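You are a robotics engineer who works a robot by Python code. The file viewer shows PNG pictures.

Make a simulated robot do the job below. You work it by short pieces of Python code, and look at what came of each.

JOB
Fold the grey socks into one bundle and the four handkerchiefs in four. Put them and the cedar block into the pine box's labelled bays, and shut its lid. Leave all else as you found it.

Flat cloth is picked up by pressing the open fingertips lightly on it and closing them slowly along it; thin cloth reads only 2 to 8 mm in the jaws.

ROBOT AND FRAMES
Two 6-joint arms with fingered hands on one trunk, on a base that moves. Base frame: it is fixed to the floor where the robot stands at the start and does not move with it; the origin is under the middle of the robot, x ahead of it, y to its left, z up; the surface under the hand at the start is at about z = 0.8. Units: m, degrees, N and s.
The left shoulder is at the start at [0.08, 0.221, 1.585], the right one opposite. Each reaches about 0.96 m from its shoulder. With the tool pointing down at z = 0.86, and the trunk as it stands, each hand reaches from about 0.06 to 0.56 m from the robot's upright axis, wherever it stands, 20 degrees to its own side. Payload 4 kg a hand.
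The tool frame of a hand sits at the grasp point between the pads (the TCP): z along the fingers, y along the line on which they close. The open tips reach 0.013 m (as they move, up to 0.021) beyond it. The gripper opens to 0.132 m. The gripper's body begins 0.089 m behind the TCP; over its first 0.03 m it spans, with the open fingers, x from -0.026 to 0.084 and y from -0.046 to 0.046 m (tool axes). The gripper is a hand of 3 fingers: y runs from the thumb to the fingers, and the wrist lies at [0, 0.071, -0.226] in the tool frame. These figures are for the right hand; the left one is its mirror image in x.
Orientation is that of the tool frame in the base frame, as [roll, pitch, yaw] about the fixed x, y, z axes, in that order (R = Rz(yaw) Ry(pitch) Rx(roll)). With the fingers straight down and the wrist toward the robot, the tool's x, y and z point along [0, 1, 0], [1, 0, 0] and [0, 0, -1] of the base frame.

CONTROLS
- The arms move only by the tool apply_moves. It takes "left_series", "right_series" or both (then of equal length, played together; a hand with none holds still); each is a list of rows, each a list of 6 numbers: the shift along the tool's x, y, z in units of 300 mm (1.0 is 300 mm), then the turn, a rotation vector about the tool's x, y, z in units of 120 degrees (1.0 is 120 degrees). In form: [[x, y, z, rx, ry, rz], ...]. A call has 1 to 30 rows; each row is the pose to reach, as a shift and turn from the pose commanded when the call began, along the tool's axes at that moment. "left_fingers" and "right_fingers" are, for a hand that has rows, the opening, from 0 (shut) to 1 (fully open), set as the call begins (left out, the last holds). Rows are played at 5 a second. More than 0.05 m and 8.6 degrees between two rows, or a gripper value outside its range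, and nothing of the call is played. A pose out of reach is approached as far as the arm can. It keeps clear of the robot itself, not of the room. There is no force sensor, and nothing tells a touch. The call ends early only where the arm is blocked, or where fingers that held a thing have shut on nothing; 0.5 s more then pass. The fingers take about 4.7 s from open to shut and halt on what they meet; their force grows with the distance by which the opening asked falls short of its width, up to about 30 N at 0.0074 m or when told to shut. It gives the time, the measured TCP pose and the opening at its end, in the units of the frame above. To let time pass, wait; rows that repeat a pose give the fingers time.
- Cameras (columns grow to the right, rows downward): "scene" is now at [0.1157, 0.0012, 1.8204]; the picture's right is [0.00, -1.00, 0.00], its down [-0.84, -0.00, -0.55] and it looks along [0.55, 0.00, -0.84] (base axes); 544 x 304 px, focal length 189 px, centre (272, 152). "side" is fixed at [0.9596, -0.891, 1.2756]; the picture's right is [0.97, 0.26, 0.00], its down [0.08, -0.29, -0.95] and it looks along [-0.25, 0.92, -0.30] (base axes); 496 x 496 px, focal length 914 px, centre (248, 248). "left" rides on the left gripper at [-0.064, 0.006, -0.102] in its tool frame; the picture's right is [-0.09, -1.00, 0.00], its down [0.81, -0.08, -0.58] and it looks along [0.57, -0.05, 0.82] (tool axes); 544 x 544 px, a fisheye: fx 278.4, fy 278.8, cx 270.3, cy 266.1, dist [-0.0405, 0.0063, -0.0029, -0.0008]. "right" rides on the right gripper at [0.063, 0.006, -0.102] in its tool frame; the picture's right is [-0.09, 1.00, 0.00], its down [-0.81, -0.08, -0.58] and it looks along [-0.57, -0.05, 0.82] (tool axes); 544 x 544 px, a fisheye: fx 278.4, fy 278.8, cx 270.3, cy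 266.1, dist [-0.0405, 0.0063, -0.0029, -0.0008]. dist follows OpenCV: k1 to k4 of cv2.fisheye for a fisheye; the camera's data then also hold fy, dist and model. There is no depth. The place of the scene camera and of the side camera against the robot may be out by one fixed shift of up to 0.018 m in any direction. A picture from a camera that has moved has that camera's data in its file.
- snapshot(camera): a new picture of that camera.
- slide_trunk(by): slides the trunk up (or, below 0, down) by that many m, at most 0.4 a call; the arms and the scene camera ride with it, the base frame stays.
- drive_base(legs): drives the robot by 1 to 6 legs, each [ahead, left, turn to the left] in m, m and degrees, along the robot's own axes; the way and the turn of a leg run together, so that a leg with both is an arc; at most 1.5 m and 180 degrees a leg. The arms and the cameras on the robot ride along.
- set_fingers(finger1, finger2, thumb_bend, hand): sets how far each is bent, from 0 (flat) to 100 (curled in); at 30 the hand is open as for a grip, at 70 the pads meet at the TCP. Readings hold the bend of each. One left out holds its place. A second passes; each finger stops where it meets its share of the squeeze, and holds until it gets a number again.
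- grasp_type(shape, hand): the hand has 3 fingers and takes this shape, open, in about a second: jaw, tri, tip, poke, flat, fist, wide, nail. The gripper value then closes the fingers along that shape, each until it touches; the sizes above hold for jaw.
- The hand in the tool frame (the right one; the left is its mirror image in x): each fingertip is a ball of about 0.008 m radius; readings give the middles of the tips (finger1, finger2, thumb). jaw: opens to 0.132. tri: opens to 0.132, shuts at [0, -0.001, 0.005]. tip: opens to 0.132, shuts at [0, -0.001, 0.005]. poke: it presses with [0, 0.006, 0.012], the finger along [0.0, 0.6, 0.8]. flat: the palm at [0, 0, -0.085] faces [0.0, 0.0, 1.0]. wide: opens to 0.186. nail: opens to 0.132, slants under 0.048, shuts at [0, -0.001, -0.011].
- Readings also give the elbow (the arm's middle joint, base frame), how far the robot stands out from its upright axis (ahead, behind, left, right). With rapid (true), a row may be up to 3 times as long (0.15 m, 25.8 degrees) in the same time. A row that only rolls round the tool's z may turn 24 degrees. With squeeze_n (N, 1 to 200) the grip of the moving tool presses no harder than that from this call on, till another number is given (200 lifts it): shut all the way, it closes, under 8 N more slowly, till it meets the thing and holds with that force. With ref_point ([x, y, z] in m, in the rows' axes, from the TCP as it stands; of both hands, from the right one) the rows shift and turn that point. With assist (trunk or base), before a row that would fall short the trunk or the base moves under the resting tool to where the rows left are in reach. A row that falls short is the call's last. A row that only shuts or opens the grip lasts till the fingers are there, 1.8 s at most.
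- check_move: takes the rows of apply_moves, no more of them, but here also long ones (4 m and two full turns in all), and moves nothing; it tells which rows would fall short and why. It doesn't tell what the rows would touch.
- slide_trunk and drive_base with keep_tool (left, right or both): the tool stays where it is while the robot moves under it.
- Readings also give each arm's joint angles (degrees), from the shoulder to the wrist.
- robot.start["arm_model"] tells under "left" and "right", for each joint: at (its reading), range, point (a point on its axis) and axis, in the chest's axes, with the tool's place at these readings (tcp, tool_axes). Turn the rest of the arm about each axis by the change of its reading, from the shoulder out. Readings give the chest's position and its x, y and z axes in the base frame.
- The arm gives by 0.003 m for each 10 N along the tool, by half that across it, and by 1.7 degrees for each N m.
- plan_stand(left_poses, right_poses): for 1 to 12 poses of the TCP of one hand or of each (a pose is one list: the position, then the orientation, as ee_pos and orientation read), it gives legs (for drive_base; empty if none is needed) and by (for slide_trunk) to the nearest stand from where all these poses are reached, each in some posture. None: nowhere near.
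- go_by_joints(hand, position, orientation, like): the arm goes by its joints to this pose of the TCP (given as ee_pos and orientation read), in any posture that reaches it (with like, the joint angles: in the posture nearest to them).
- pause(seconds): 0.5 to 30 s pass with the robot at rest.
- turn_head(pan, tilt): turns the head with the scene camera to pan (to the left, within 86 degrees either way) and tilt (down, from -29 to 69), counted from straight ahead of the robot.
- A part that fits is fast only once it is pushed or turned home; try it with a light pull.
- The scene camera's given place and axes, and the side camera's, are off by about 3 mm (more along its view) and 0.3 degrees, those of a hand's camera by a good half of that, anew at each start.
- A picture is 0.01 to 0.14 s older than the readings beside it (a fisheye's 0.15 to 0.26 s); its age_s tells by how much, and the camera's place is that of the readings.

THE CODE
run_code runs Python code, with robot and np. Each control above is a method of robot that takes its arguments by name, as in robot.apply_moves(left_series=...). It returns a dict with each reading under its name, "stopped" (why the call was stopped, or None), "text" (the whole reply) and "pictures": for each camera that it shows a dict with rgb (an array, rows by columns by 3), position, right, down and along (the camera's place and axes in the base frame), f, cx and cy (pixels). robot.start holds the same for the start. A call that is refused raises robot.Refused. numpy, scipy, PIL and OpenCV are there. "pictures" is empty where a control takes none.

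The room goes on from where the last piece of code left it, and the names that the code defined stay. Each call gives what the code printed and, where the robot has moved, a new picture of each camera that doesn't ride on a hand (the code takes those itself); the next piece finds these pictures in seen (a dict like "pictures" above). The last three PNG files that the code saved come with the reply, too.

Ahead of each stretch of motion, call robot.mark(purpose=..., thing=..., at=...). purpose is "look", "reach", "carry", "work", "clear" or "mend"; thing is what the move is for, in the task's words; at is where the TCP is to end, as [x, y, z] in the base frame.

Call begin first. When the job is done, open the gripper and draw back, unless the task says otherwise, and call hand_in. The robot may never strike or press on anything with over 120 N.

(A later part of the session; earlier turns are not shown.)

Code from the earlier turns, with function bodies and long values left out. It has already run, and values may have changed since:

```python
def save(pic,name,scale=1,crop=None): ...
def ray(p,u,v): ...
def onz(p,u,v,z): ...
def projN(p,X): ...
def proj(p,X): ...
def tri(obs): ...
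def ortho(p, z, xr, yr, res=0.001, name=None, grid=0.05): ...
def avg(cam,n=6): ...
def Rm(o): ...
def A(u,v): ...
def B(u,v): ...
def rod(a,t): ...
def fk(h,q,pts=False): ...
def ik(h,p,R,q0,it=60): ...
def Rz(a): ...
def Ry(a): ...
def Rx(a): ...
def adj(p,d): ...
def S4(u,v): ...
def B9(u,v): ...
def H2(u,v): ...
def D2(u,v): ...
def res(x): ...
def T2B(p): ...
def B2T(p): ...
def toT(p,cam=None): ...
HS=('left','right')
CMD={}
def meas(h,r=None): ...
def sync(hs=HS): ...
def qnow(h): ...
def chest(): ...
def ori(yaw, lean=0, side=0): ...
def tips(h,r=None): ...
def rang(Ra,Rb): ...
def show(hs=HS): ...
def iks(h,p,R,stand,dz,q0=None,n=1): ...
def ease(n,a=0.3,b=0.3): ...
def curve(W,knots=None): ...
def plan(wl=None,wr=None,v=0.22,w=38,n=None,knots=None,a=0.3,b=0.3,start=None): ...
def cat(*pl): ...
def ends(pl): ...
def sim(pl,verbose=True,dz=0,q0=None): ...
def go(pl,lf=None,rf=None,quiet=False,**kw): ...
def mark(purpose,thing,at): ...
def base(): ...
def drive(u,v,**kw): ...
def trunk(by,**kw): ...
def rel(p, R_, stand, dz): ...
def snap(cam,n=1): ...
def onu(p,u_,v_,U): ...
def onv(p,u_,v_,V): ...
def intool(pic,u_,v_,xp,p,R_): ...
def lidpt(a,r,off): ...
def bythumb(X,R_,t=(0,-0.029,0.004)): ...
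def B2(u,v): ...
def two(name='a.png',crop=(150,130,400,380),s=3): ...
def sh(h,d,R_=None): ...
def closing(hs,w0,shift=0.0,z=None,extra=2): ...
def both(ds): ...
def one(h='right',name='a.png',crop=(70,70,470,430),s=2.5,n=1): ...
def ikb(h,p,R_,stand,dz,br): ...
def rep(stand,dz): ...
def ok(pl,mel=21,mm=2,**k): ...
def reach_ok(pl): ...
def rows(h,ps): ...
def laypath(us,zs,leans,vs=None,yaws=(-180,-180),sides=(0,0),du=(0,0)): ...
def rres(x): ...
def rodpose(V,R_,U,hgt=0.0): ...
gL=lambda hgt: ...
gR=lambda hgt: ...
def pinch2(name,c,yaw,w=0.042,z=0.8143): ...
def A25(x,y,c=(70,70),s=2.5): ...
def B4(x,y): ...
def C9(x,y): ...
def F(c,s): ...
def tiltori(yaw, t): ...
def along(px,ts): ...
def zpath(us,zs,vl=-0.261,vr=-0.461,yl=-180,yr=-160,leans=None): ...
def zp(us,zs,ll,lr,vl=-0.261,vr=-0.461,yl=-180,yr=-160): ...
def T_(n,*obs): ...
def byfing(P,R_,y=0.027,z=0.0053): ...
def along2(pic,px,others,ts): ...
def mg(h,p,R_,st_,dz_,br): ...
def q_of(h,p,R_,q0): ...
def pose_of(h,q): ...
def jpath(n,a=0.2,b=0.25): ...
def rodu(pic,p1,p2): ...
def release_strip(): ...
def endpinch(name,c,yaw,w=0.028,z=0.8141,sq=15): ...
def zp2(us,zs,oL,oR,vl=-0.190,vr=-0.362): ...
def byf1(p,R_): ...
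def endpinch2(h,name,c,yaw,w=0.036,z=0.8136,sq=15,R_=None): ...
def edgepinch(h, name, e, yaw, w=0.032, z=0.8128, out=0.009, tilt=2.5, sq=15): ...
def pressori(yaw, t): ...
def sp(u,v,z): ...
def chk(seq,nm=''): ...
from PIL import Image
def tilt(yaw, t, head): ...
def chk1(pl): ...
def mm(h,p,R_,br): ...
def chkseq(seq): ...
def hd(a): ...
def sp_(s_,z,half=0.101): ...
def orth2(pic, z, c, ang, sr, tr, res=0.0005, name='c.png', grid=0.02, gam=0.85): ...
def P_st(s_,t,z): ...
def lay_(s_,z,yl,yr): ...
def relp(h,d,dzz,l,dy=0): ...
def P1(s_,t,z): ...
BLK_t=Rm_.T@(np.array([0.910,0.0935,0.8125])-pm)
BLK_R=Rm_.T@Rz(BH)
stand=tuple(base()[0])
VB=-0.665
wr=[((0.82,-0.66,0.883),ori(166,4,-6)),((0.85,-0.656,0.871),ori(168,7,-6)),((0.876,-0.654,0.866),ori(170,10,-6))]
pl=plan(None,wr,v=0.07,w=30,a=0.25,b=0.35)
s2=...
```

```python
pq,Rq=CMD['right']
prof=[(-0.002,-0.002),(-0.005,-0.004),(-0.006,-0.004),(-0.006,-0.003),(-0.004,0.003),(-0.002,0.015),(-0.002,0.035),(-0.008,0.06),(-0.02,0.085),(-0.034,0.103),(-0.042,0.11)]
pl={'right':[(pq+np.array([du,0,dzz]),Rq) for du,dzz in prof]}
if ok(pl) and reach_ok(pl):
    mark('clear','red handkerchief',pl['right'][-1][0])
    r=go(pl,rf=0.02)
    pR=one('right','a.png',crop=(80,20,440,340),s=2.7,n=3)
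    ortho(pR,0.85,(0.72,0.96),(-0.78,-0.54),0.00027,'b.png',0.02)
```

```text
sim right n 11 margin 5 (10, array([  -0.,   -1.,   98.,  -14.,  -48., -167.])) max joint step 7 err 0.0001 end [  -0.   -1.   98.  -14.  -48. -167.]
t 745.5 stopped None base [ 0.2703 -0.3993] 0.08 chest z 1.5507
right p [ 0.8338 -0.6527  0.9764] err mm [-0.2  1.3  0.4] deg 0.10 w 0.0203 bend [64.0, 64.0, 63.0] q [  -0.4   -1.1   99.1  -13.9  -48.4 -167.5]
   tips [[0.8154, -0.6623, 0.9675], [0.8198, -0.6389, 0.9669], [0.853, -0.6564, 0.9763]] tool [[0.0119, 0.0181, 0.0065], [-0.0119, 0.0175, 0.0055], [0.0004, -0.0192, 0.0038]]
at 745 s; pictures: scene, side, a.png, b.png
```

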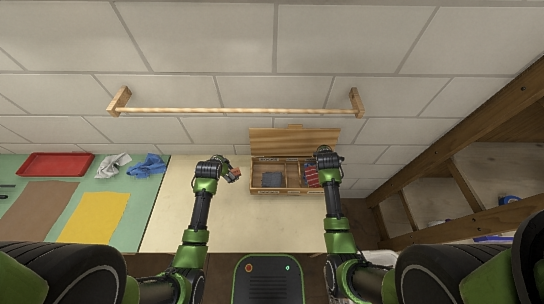

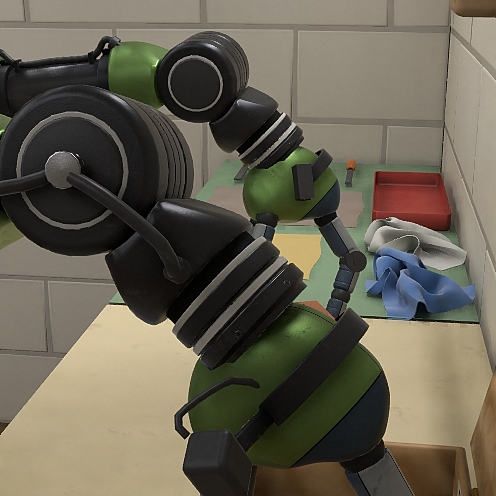

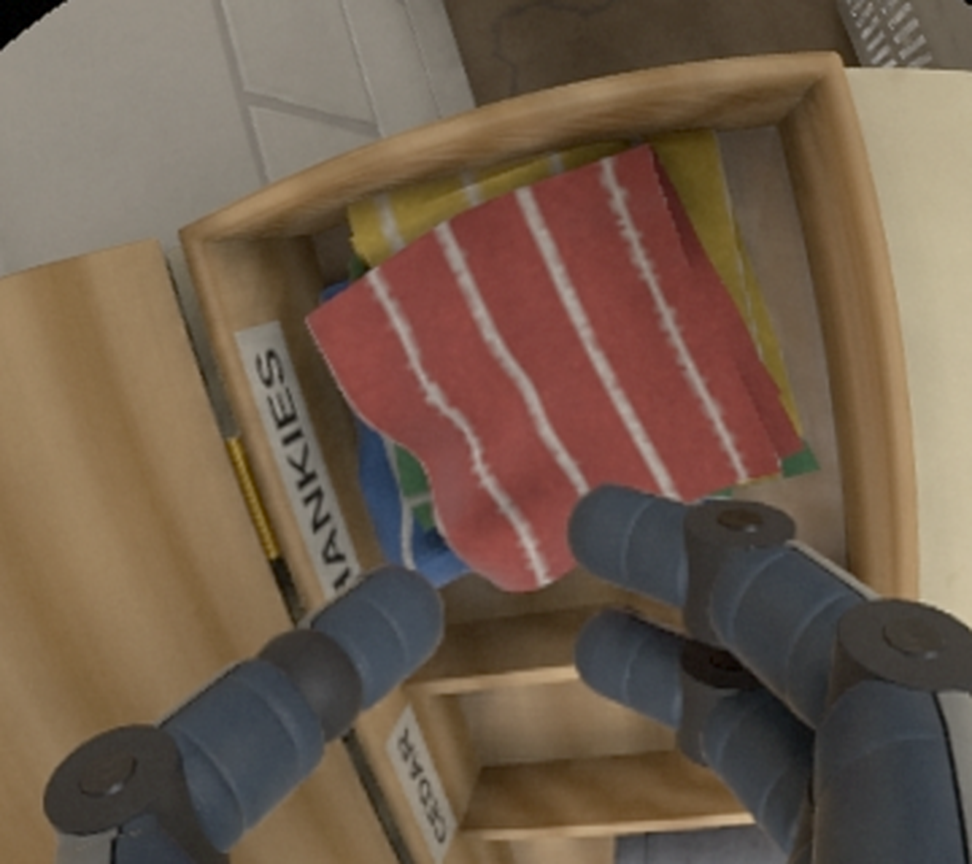

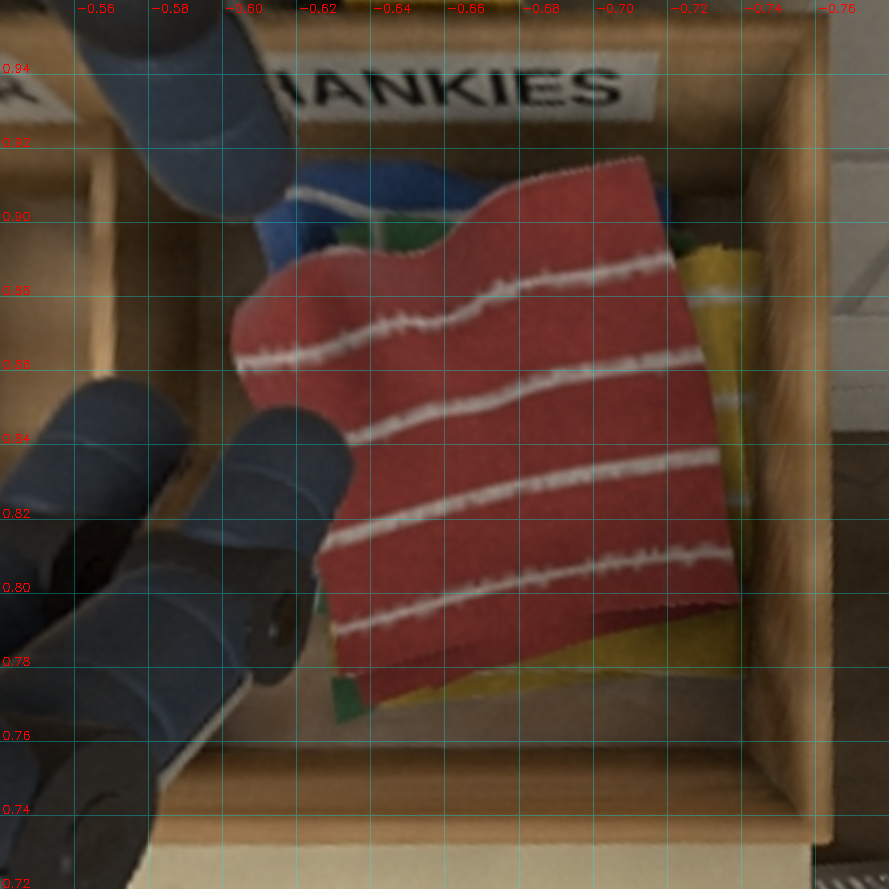

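```python
s2=snap('scene',12); Image.fromarray(s2['rgb'][145:205,275:345]).resize((1120,960),Image.BICUBIC).save('c.png')
pL=one('left','b.png',crop=(140,270,260,380),s=8,n=10)
ortho(pR,0.853,(0.72,0.96),(-0.62,-0.44),0.00025,'a.png',0.02)
```

```text
at 745 s; pictures: c.png, b.png, a.png
```

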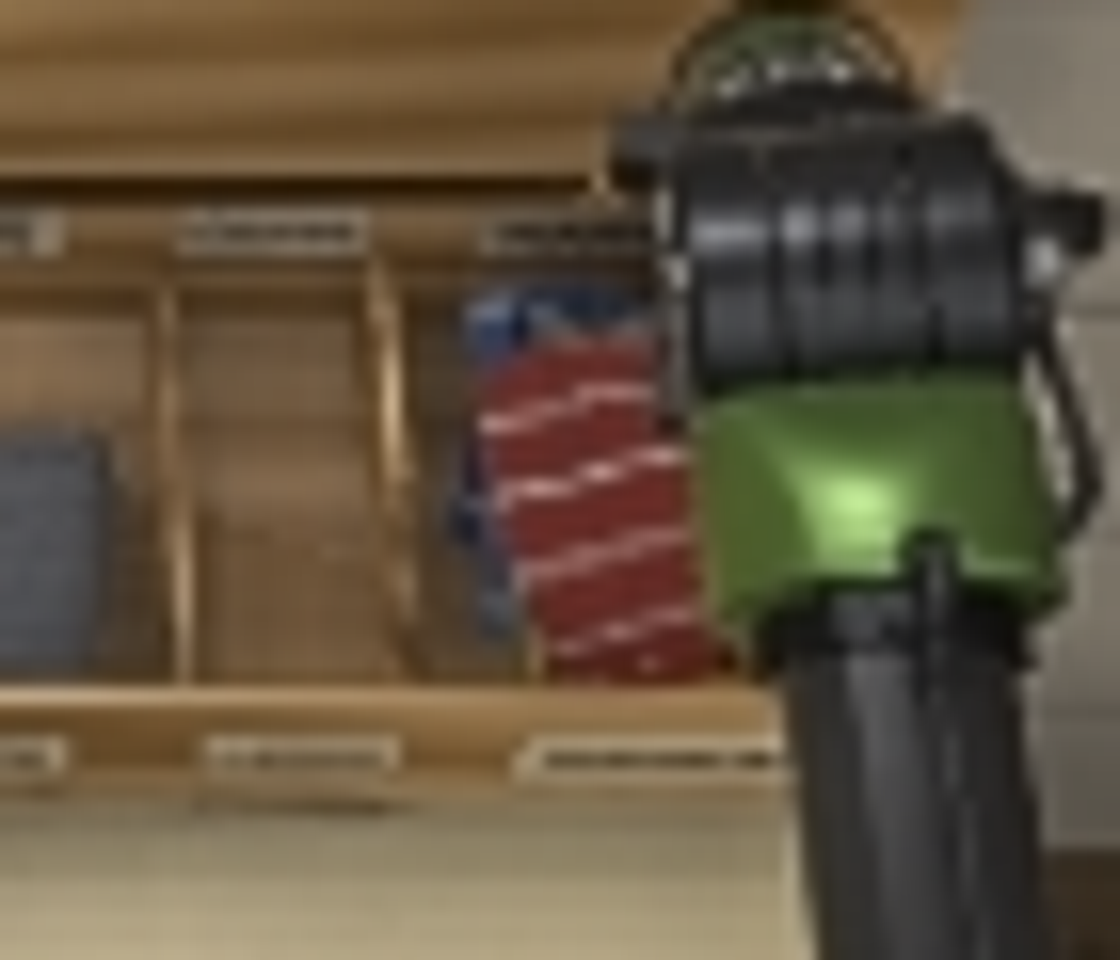

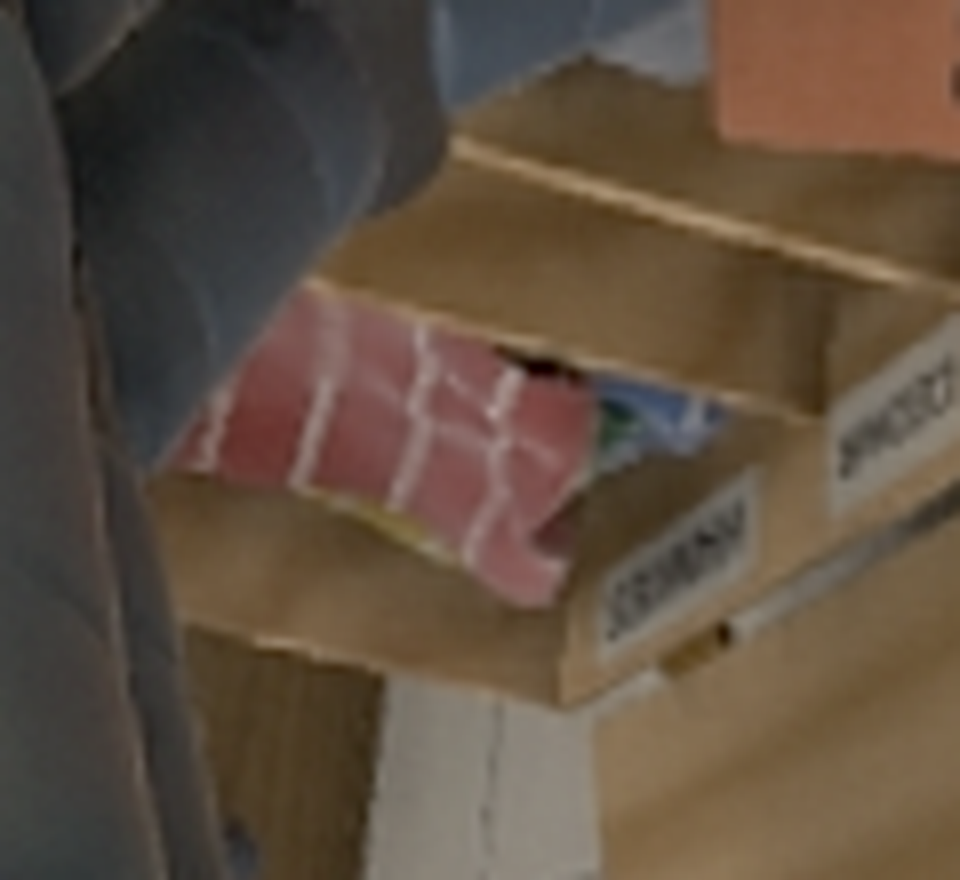

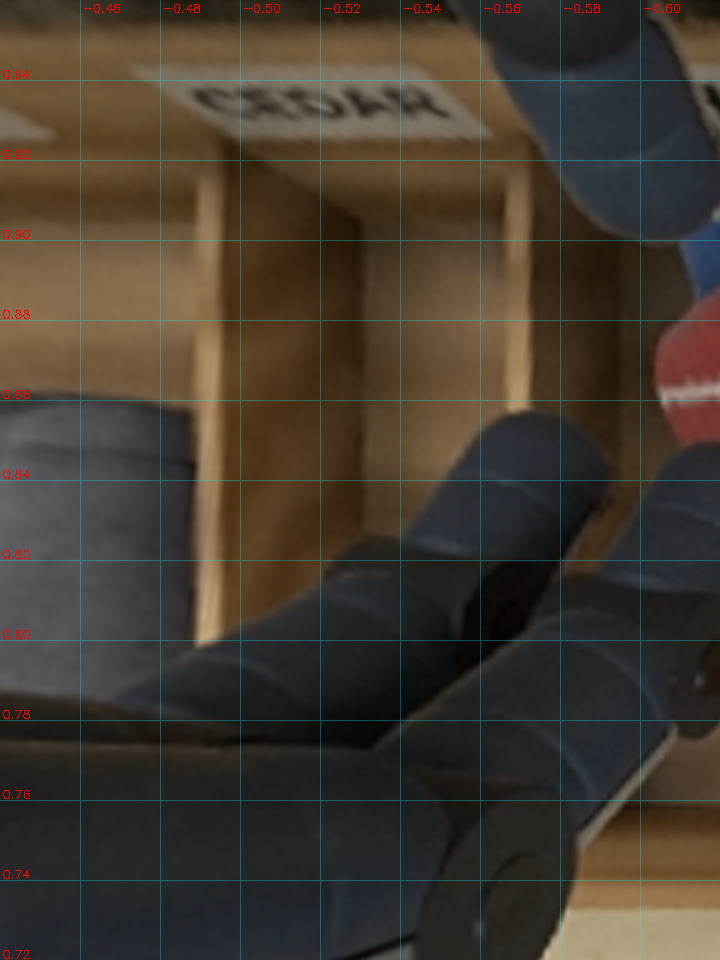

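```python
T_('red far right corner',(pL,*F((140,270),8)(556,596)),(pR,*F((80,20),2.7)(306,320)))
def blkpose(c,head=-90):
    R_=Rz(head)@BLK_R.T; return (np.array(c)-R_@BLK_t,R_)
PF=blkpose((0.825,-0.532,0.809+0.0115)); print(PF[0].round(4),mm('left',*PF,-1))
wl=[((0.80,-0.34,0.975),tilt(-168,21,-78)),((0.82,-0.47,0.955),PF[1]),blkpose((0.825,-0.532,0.895))]
wr=[((0.80,-0.69,1.02),ori(122,28,0)),((0.79,-0.71,1.06),ori(62,48,0)),((0.80,-0.71,1.09),ori(0,62,0))]
pl=plan(wl,wr,v=0.16,w=70,a=0.25,b=0.4)
print(len(pl['left']))
if ok(pl) and reach_ok(pl):
    mark('carry','cedar block',PF[0])
    r=go(pl,rf=0.04,rapid=True)
    pL=one('left','a.png',crop=(70,60,470,440),s=2.4,n=4)
    s2=snap('scene',8); Image.fromarray(s2['rgb'][115:205,240:350]).resize((1100,900),Image.BICUBIC).save('c.png')
    pR=one('right','b.png',crop=(0,0,544,544),s=1.8,n=3)
```

```text
red far right corner [ 0.911 -0.712  0.86 ] [0.0013 0.0013]
[ 0.8249 -0.532   0.8291] (20, [-34, 27, 35, -23, -19, -119])
17
sim left n 17 margin 26 (8, array([ -22.,    6.,   90.,   -2.,  -51., -146.])) max joint step 5 err 0.0001 end [ -34.   19.   62.  -12.  -37. -131.]
sim right n 17 margin 7 (0, array([  -0.,   -1.,   99.,  -15.,  -48., -165.])) max joint step 16 err 0.0001 end [ 17. -11. 121.   6. -89. -16.]
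t 749.9 stopped None base [ 0.2703 -0.3993] 0.08 chest z 1.5507
left p [ 0.825  -0.531   0.9035] err mm [ 0.1  1.  -0.1] deg 0.10 w 0.0359 bend [60.0, 60.0, 59.0] q [ -33.7   18.    63.   -12.1  -37.5 -131.5]
   tips [[0.7995, -0.5219, 0.8939], [0.8001, -0.5443, 0.9033], [0.8519, -0.5326, 0.8992]] tool [[-0.0121, 0.0255, 0.0056], [0.0122, 0.0249, 0.005], [0.0, -0.0269, 0.0046]]
right p [ 0.8   -0.708  1.09 ] err mm [ 0.  2. -0.] deg 0.16 w 0.0395 bend [58.0, 58.0, 58.0] q [ 16.8 -11.6 122.    6.2 -89.3 -15.8]
   tips [[0.8188, -0.6963, 1.1118], [0.8177, -0.72, 1.1119], [0.7896, -0.7083, 1.0627]] tool [[0.0118, 0.0281, 0.0063], [-0.0119, 0.0276, 0.0053], [-0.0003, -0.029, 0.0037]]
at 750 s; pictures: scene, side, a.png, c.png, b.png
```

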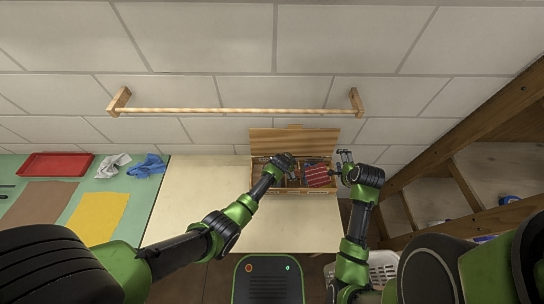

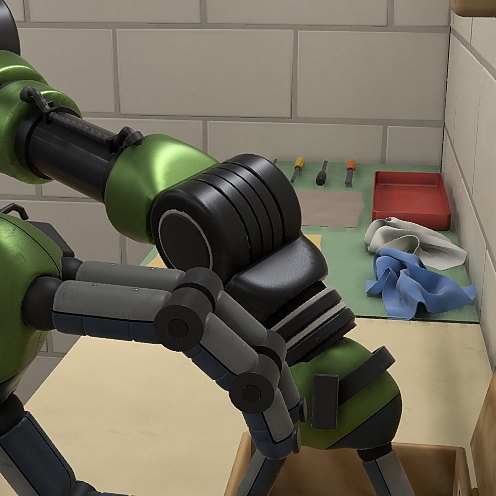

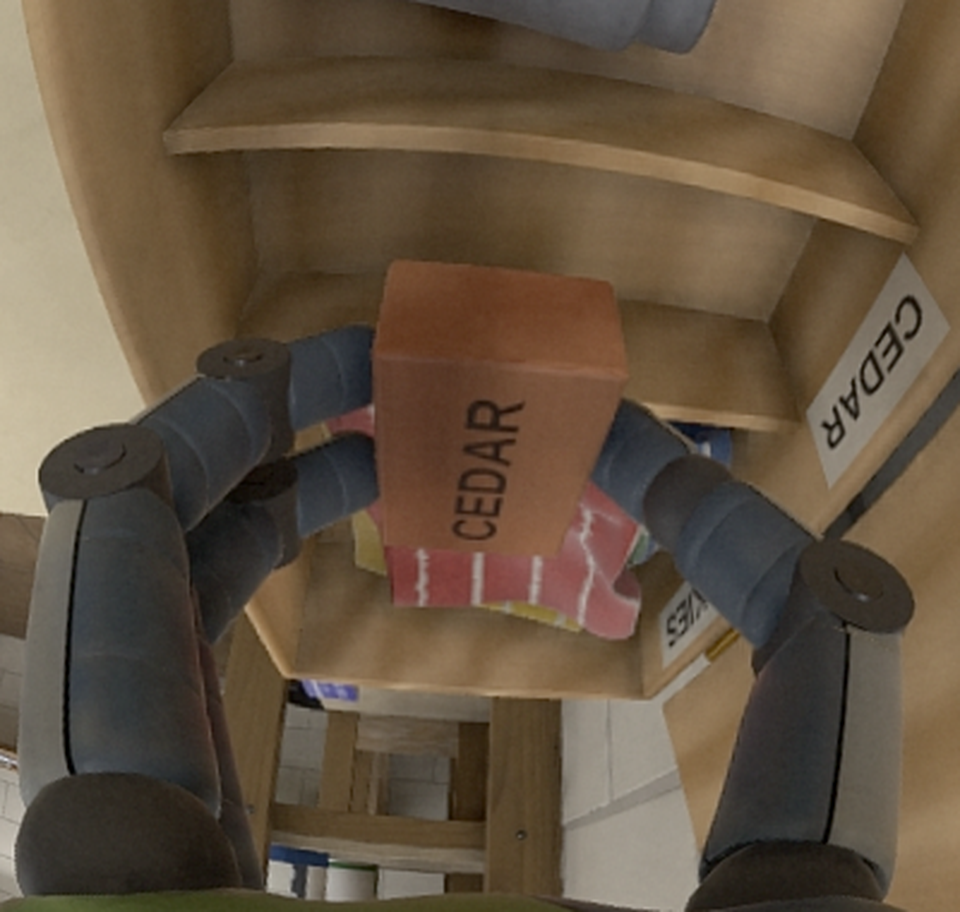

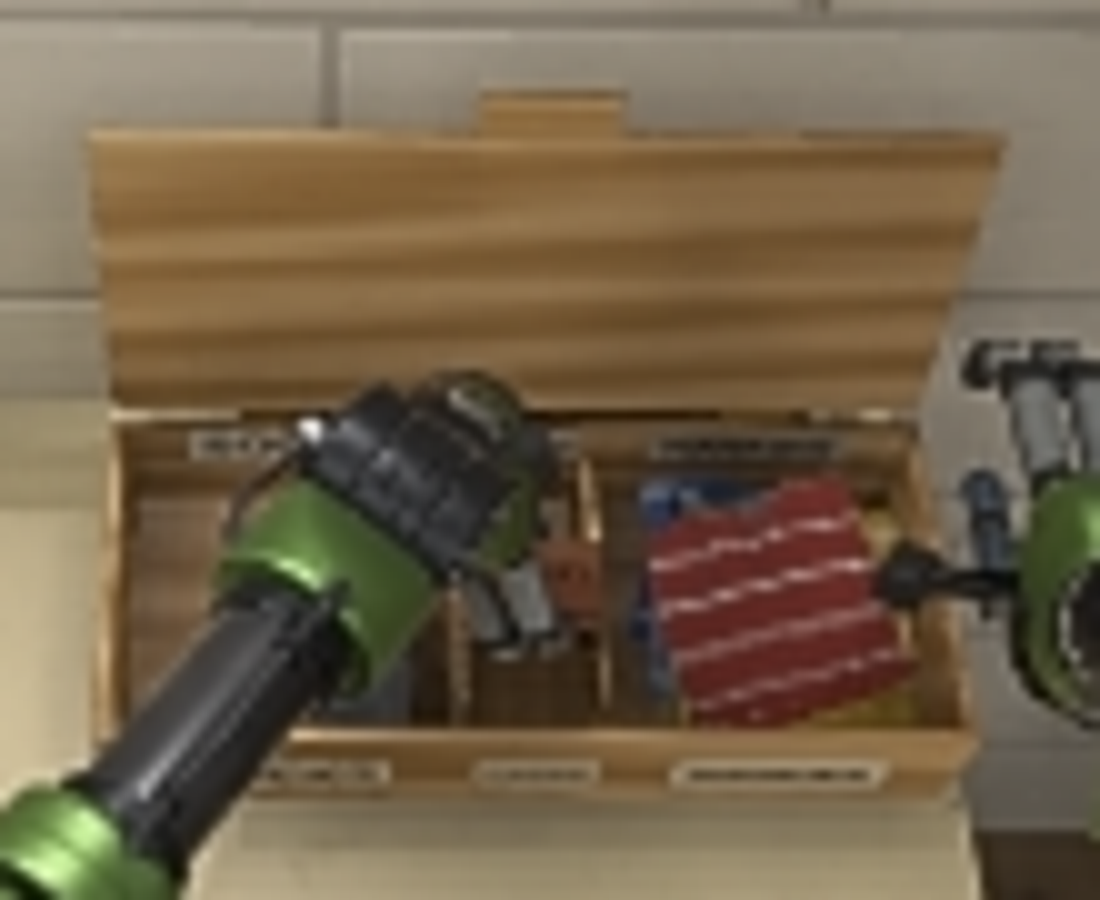

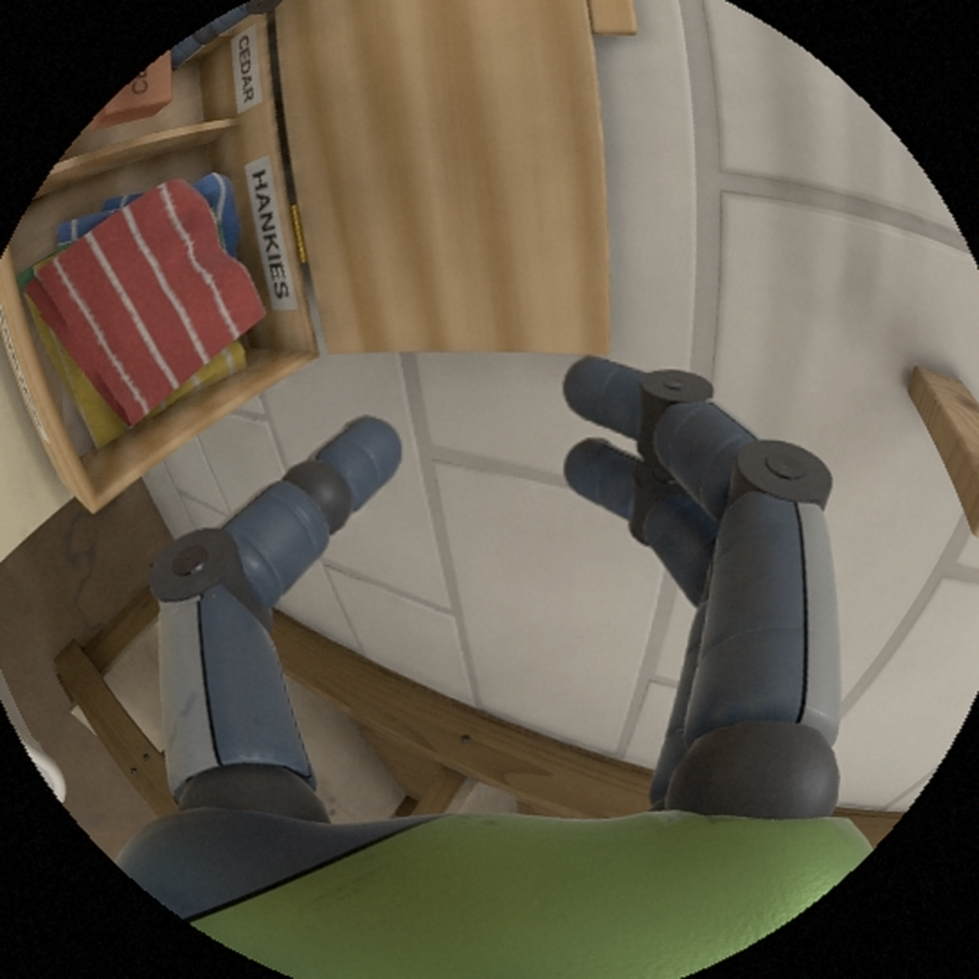

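```python
fl=F((70,60),2.4)
for nm,qs in (('left div inner',((300,148),(500,157),(750,200))),('left div outer',((300,127),(500,135),(750,178))),('right div inner',((680,407),(780,420))),('right div outer',((680,419),(780,431)))):
    print(nm,[onz(pL,*fl(*q),0.853).round(4).tolist() for q in qs])
print('right div foot',[onz(pL,*fl(*q),0.809).round(4).tolist() for q in ((330,272),(700,311))])
pm,Rm_=meas('left')[:2]; bc=pm+Rm_@BLK_t; print('block centre',bc.round(4))
print('top',[onz(pL,*fl(*q),bc[2]+0.0115).round(4).tolist() for q in ((375,357),(626,377),(557,556),(386,545))])
print('bottom',[onz(pL,*fl(*q),bc[2]-0.0115).round(4).tolist() for q in ((392,261),(612,282))])
```

```text
left div inner [[0.7825, -0.4972, 0.853], [0.8232, -0.4972, 0.853], [0.8771, -0.4973, 0.853]]
left div outer [[0.7828, -0.4922, 0.853], [0.8227, -0.4921, 0.853], [0.8753, -0.4919, 0.853]]
right div inner [[0.8818, -0.5661, 0.853], [0.9146, -0.566, 0.853]]
right div outer [[0.8835, -0.5712, 0.853], [0.917, -0.5708, 0.853]]
right div foot [[0.776, -0.5649, 0.809], [0.8965, -0.5654, 0.809]]
block centre [ 0.8251 -0.531   0.8949]
top [[0.8064, -0.5043, 0.9064], [0.8437, -0.5037, 0.9064], [0.8434, -0.5597, 0.9064], [0.8065, -0.5605, 0.9064]]
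bottom [[0.8059, -0.5037, 0.8834], [0.8438, -0.5035, 0.8834]]
at 750 s; pictures: none, as the robot has not moved
```

```python
PF=blkpose((0.825,-0.5332,0.809+0.0115-0.0003))
pl=plan([PF],None,v=0.07,a=0.25,b=0.6)
mark('carry','cedar block',PF[0])
r=go(pl)
pL=one('left','a.png',crop=(70,60,470,440),s=2.4,n=2)
```

```text
t 751.9 stopped None base [ 0.2703 -0.3993] 0.08 chest z 1.5507
left p [ 0.8247 -0.5317  0.8291] err mm [-0.2  1.5  0.3] deg 0.10 w 0.0359 bend [60.0, 60.0, 59.0] q [ -33.8   25.6   37.5  -21.8  -20.4 -120.6]
   tips [[0.7992, -0.5225, 0.8195], [0.7999, -0.545, 0.8289], [0.8516, -0.5333, 0.8248]] tool [[-0.0121, 0.0255, 0.0056], [0.0122, 0.0249, 0.005], [0.0, -0.0269, 0.0046]]
at 752 s; pictures: scene, side, a.png
```

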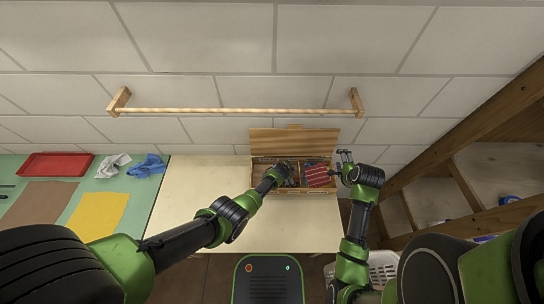

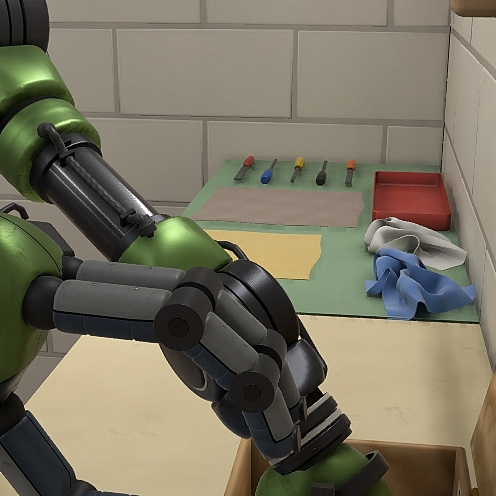

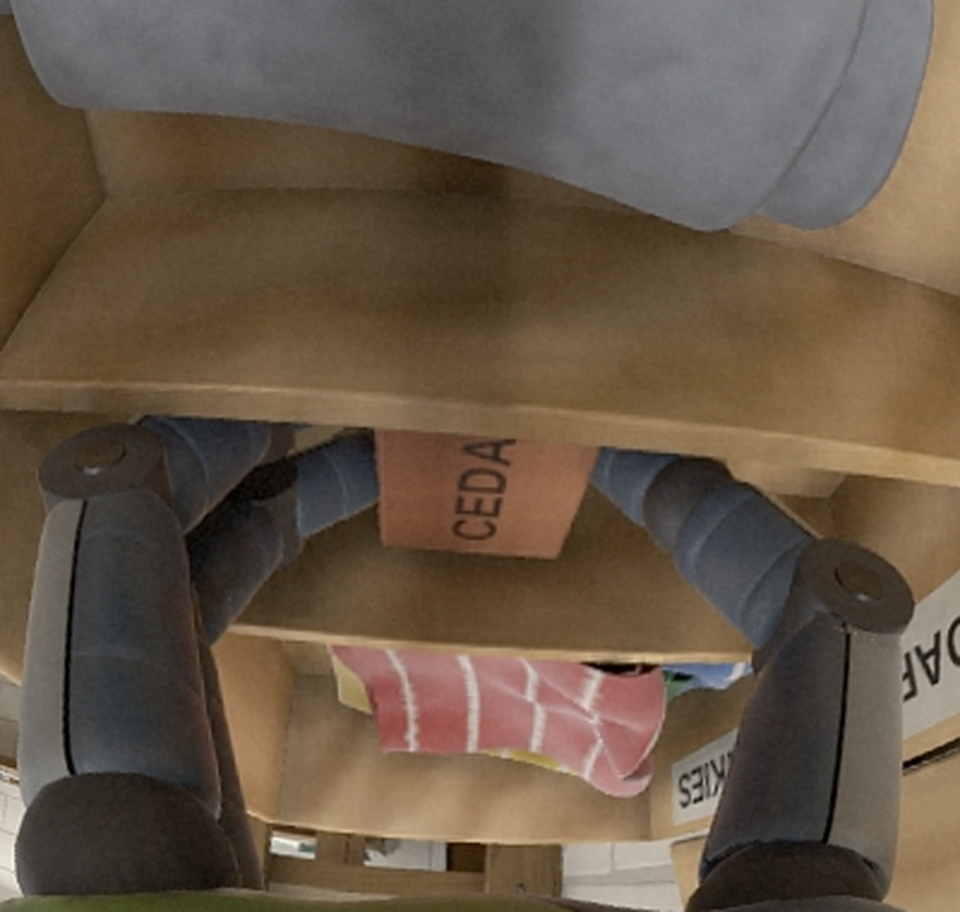

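```python
pq,Rq=CMD['left']
pl={'left':[(pq,Rq)]*3}
pl=cat(pl,plan([(pq+np.array([0,0.001,0.04]),Rq),(pq+np.array([-0.005,0.02,0.10]),Rq)],None,v=0.14,a=0.4,b=0.0,start={'left':pl['left'][-1]}))
n0=len(pl['left']); pl['right']=[CMD['right']]*n0
RH=ori(0,63,0)
def byfin(X,R_,t=(0,0.028,0.0058)): return (np.array(X)-R_@np.array(t),R_)
wl=[((0.775,-0.40,0.975),tilt(-176,18,-86)),((0.70,-0.25,0.99),tilt(-168,14,-70)),((0.66,-0.19,0.99),ori(-162,10,-10))]
wr=[((0.815,-0.69,1.10),RH),((0.87,-0.59,1.108),RH),byfin((0.935,-0.53,1.128),RH)]
pl=cat(pl,plan(wl,wr,v=0.2,w=38,a=0.15,b=0.4,start={h:pl[h][-1] for h in HS}))
print(len(pl['left']))
if ok(pl) and reach_ok(pl):
    mark('clear','cedar block',wl[-1][0])
    r=go(pl,lf=0.05)
    pR=one('right','a.png',crop=(60,60,480,460),s=2.3,n=6)
    s2=snap('scene',8); Image.fromarray(s2['rgb'][105:205,240:350]).resize((1100,1000),Image.BICUBIC).save('c.png')
    pL=one('left','b.png',crop=(150,150,450,450),s=3.2,n=6)
```

```text
20
sim left n 20 margin 16 (19, array([   2.,  -27.,  124.,   -5.,  -49., -156.])) max joint step 9 err 0.0001 end [   2.  -27.  124.   -5.  -49. -156.]
sim right n 20 margin 25 (13, array([ -3.,  -4., 117.,  -1., -90.,   2.])) max joint step 4 err 0.0000 end [-13.   6. 105.  -5. -89.  12.]
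t 758.0 stopped None base [ 0.2703 -0.3993] 0.08 chest z 1.5507
left p [ 0.6597 -0.1879  0.9896] err mm [-0.3  2.1 -0.4] deg 0.26 w 0.0498 bend [55.0, 55.0, 55.0] q [   1.8  -27.7  124.1   -4.5  -48.9 -156.8]
   tips [[0.6254, -0.188, 0.9792], [0.6336, -0.2111, 0.9838], [0.6925, -0.1769, 0.9893]] tool [[-0.0125, 0.0334, 0.0042], [0.0124, 0.0328, 0.0051], [-0.0004, -0.0343, 0.004]]
right p [ 0.9166 -0.5272  1.1065] err mm [-0.5  2.8  0.8] deg 0.23 w 0.0395 bend [58.0, 58.0, 58.0] q [-13.3   5.7 105.9  -5.2 -89.   12.3]
   tips [[0.9349, -0.5155, 1.1287], [0.9337, -0.5392, 1.1287], [0.9068, -0.5275, 1.0789]] tool [[0.0118, 0.0281, 0.0063], [-0.0119, 0.0276, 0.0053], [-0.0003, -0.029, 0.0037]]
at 758 s; pictures: scene, side, a.png, c.png, b.png
```

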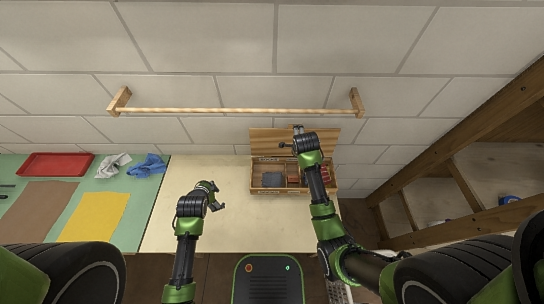

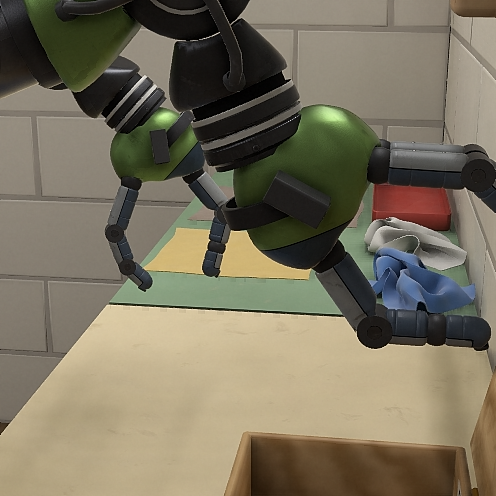

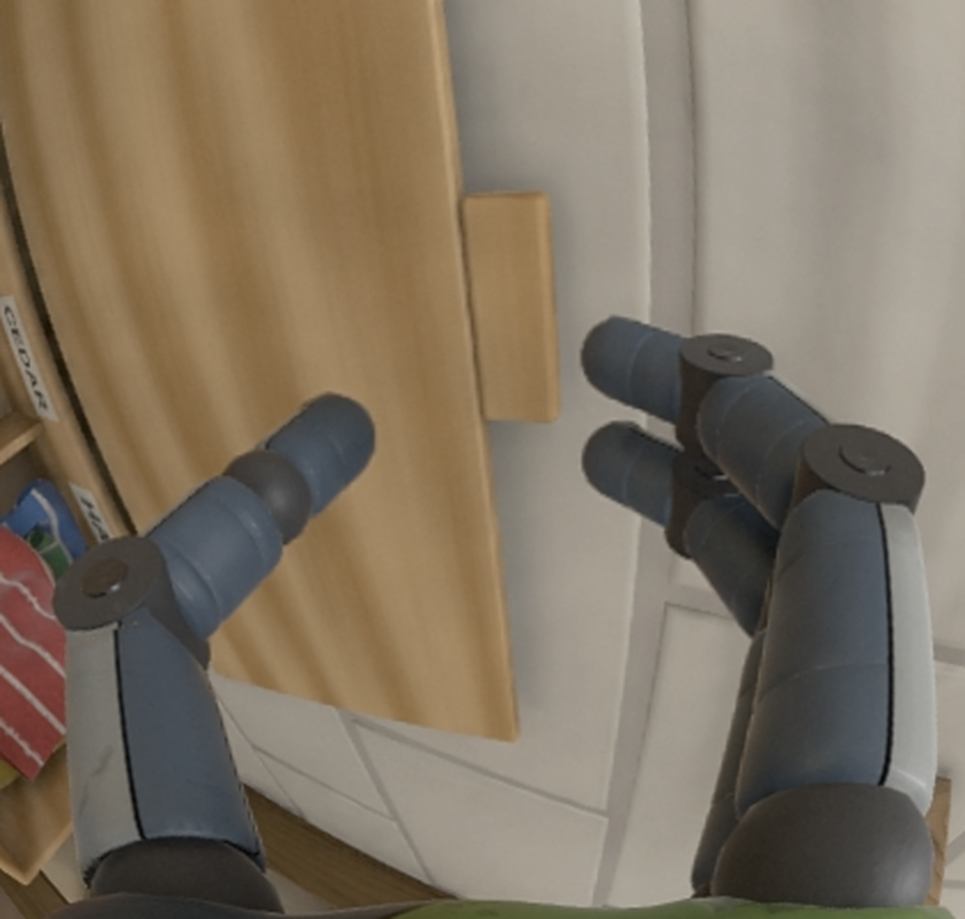

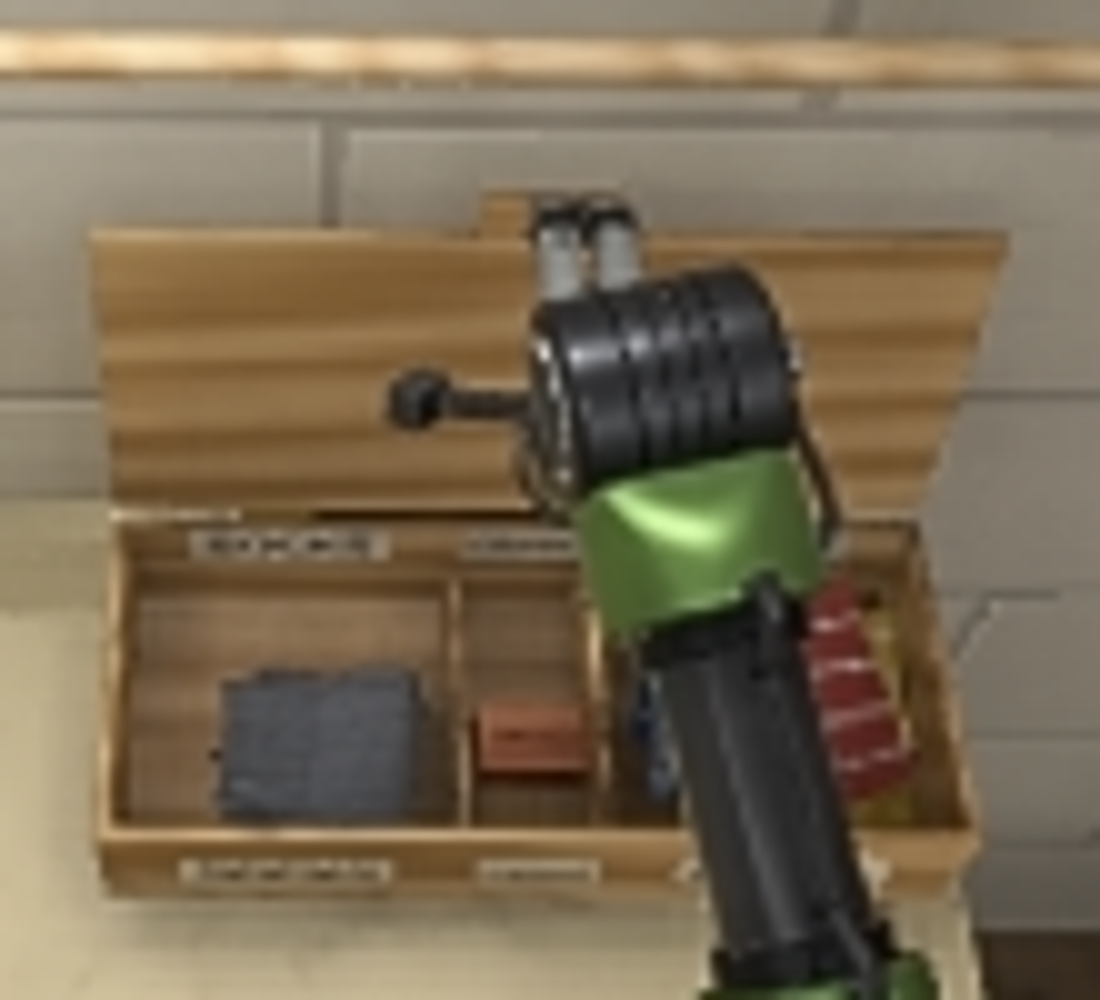

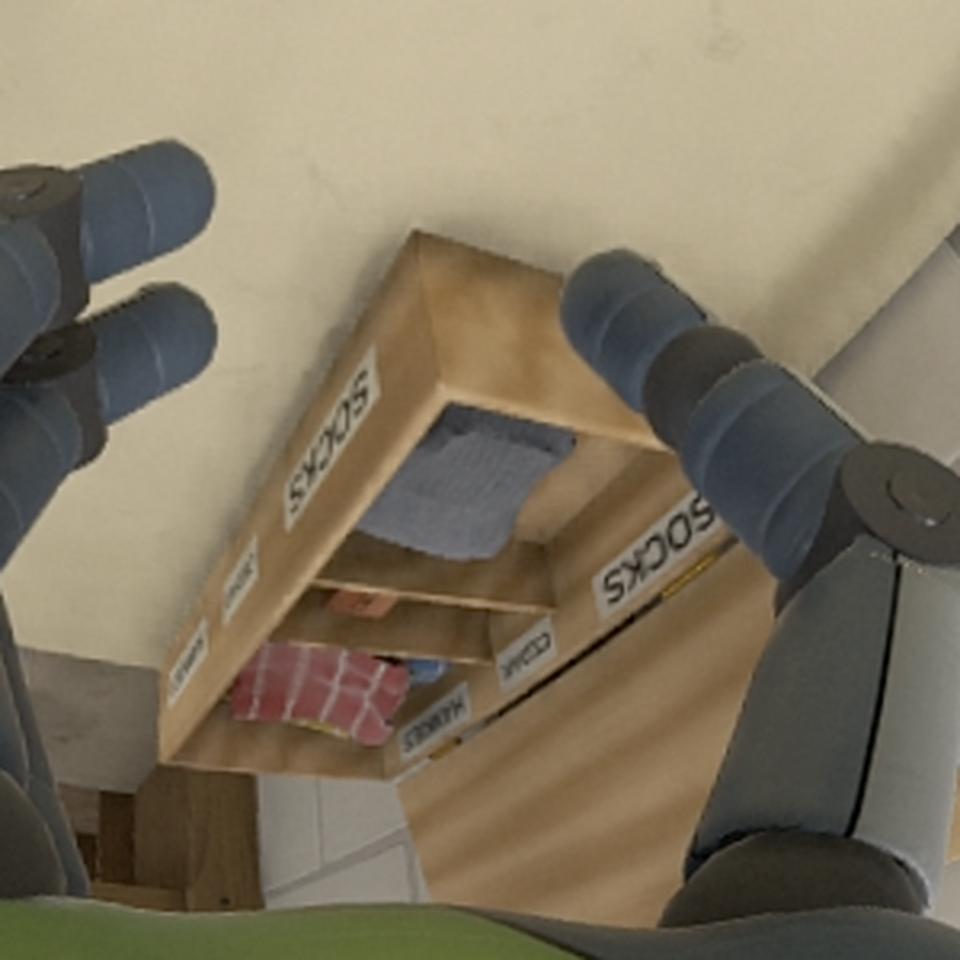

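```python
fr=F((60,60),2.3); fc=F((240,105),10)
pR=snap('right',10); Image.fromarray(pR['rgb'][130:260,240:330]).resize((720,1040),Image.BICUBIC).save('a.png')
T_('lid top right',(pR,*fr(513,741)),(s2,*fc(1006,238)))
T_('tab top left',(pR,*fr(545,193)),(s2,*fc(483,196)))
print('by v: lid corner',onv(pR,*fr(510,741),-0.757).round(4),onv(pR,*fr(519,738),-0.757).round(4))
for v1,v2 in ((-0.496,-0.564),(-0.494,-0.562),(-0.498,-0.566)):
    print([onv(pR,*fr(*q),v).round(4).tolist() for q,v in (((465,198),v1),((541,193),v1),((550,196),v1),((487,421),v2),((550,421),v2),((559,418),v2))])
for a in (98,100,102,104): print(a,lidpt(a,0.187,0).round(4),lidpt(a,0.207,0).round(4),lidpt(a,0.207,-0.011).round(4))
print('mortar',); T_('wall pt',(pR,*fr(665,603)),(s2,*fc(1020,120)))
print(pR['position'])
```

```text
lid top right [ 0.973 -0.743  1.073] [0.0022 0.0022]
tab top left [ 0.979 -0.491  1.096] [0.0029 0.0029]
by v: lid corner [ 0.9783 -0.757   1.0665] [ 0.9818 -0.757   1.07  ]
[[0.9837, -0.496, 1.0698], [0.9918, -0.496, 1.0892], [0.9877, -0.496, 1.0935], [0.9768, -0.564, 1.0732], [0.9829, -0.564, 1.0917], [0.9855, -0.564, 1.0936]]
[[0.9739, -0.494, 1.0754], [0.9814, -0.494, 1.0936], [0.9776, -0.494, 1.0975], [0.9738, -0.562, 1.0749], [0.9798, -0.562, 1.093], [0.9823, -0.562, 1.0949]]
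[[0.9936, -0.498, 1.0642], [1.0022, -0.498, 1.0848], [0.9978, -0.498, 1.0894], [0.9798, -0.566, 1.0715], [0.986, -0.566, 1.0903], [0.9886, -0.566, 1.0923]]
98 [ 0.955  -0.53    1.0702] [ 0.9578 -0.53    1.09  ] [ 0.9687 -0.53    1.0885]
100 [ 0.9615 -0.53    1.0692] [ 0.9649 -0.53    1.0889] [ 0.9758 -0.53    1.0869]
102 [ 0.9679 -0.53    1.0679] [ 0.972  -0.53    1.0875] [ 0.9828 -0.53    1.0852]
104 [ 0.9742 -0.53    1.0664] [ 0.9791 -0.53    1.0859] [ 0.9898 -0.53    1.0832]
mortar
wall pt [ 1.048 -0.735  1.11 ] [0.0272 0.0272]
[ 0.82841882 -0.46447945  1.1579    ]
at 758 s; pictures: a.png
```

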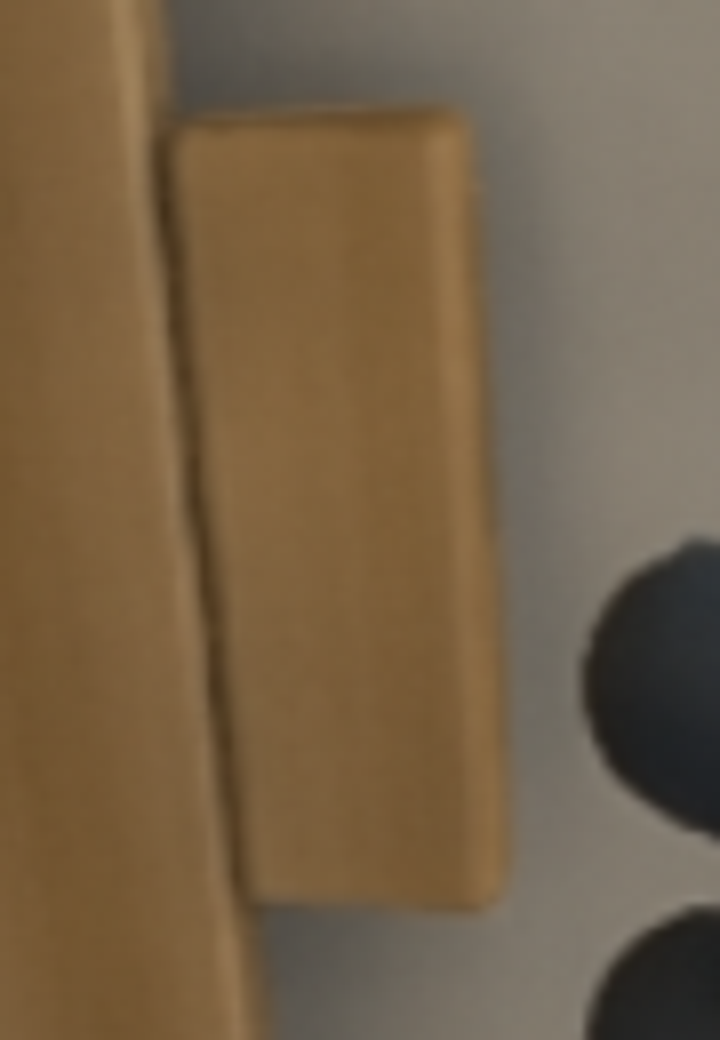

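```python
s=snap('side',8); Image.fromarray(s['rgb'][350:496,430:496]).resize((528,1168),Image.BICUBIC).save('b.png')
old=dict(pR); pm,Rm_=meas('right')[:2]; po=np.array([0.80,-0.708,1.09]); dR=ori(0,62,0)@Rm_.T
old['position']=po+dR@(np.array(pR['position'])-pm)
for k in ('right','down','along'): old[k]=dR@np.array(pR[k])
fo=F((0,0),1.8); ft=F((240,130),8)
T_('lid top right',(pR,*fr(513,741)),(old,*fo(607,352)))
T_('tab top right',(pR,*ft(485,910)),(old,*fo(634,34)))
T_('tab base right',(pR,*ft(255,903)),(old,*fo(594,33)))
T_('mortar junction',(pR,*fr(665,603)),(old,*fo(722,196)))
print(pR.keys())
```

```text
lid top right [ 0.974 -0.748  1.071] [0.0001 0.0001]
tab top right [ 0.981 -0.563  1.093] [0.0004 0.0004]
tab base right [ 0.975 -0.563  1.074] [0.0005 0.0005]
mortar junction [ 1.007 -0.654  1.131] [0.0008 0.0008]
dict_keys(['position', 'right', 'down', 'along', 'f', 'cx', 'cy', 'fy', 'dist', 'model', 'age_s', 'rgb'])
at 758 s; pictures: b.png
```

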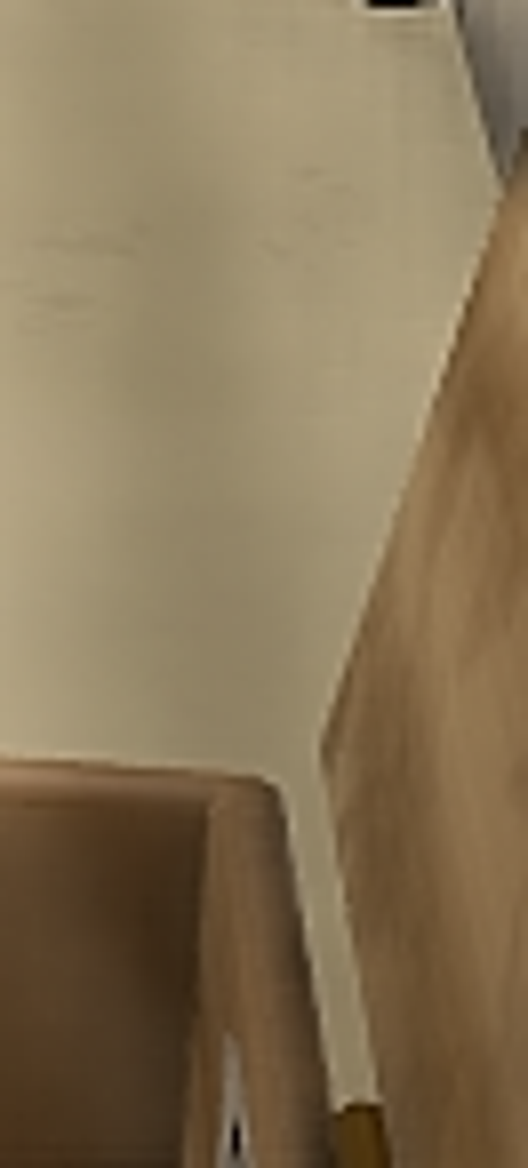

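```python
fs=F((430,350),8)
A_=onv(s,*fs(320,752),-0.297); B_=onv(s,*fs(526,130),-0.297); C_=onv(s,*fs(275,778),-0.295)
print(A_.round(4),B_.round(4),C_.round(4),np.degrees(np.arctan2(B_[2]-A_[2],-(B_[0]-A_[0]))))
print('hinge brass',onv(s,*fs(358,1105),-0.36).round(4))
for q in ((722,196),(722,175),(697,180)): pass
T_('junction2',(pR,*fr(606,812)),(old,*fo(626,708)))
T_('junction3',(pR,*fr(345,712)),(old,*fo(435,462)))
print('wall by scene',[onz(s2,*fc(*q),0.801).round(3) for q in ((30,500),(80,500))])
```

```text
[ 0.9311 -0.297   0.8859] [ 0.9467 -0.297   0.9581] [ 0.9269 -0.295   0.8814] 102.23887046120433
hinge brass [ 0.9297 -0.36    0.8828]
junction2 [ 1.479 -1.986  1.038] [0.0381 0.0381]
junction3 [ 1.013 -0.885  0.899] [0.0046 0.0046]
wall by scene [array([ 0.994, -0.237,  0.801]), array([ 0.995, -0.267,  0.801])]
at 758 s; pictures: none, as the robot has not moved
```

```python
HG=np.array([0.931,-0.532,0.885])
A0=102.5
F0=lidpt(A0,0.2195,-0.004)+np.array([0.0005,0,-0.0025]); print(F0)
wr=[byfin((0.965,-0.532,1.121),RH),byfin((0.9805,-0.532,1.108),RH),byfin(F0,RH)]
pl=plan(None,wr,v=0.06,a=0.25,b=0.6)
if ok(pl) and reach_ok(pl):
    mark('reach','pine box lid',wr[-1][0])
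    r=go(pl)
    pR=one('right','a.png',crop=(150,130,400,380),s=3.6,n=4)
```

```text
[ 0.98291368 -0.532       1.09593122]
sim right n 8 margin 26 (0, array([-13.,   7., 104.,  -5., -89.,  12.])) max joint step 3 err 0.0001 end [-11.  12.  92.  -4. -82.  11.]
t 760.1 stopped None base [ 0.2703 -0.3992] 0.08 chest z 1.5507
right p [ 0.9648 -0.5294  1.0768] err mm [-0.3  2.6  3.2] deg 0.60 w 0.0429 bend [56.0, 56.0, 58.0] q [-11.7  11.6  93.1  -4.6 -81.5  11.4]
   tips [[0.9834, -0.5174, 1.1023], [0.9835, -0.5413, 1.102], [0.9552, -0.5297, 1.0492]] tool [[0.012, 0.0311, 0.0054], [-0.0119, 0.0309, 0.0056], [-0.0003, -0.029, 0.0037]]
at 760 s; pictures: scene, side, a.png
```

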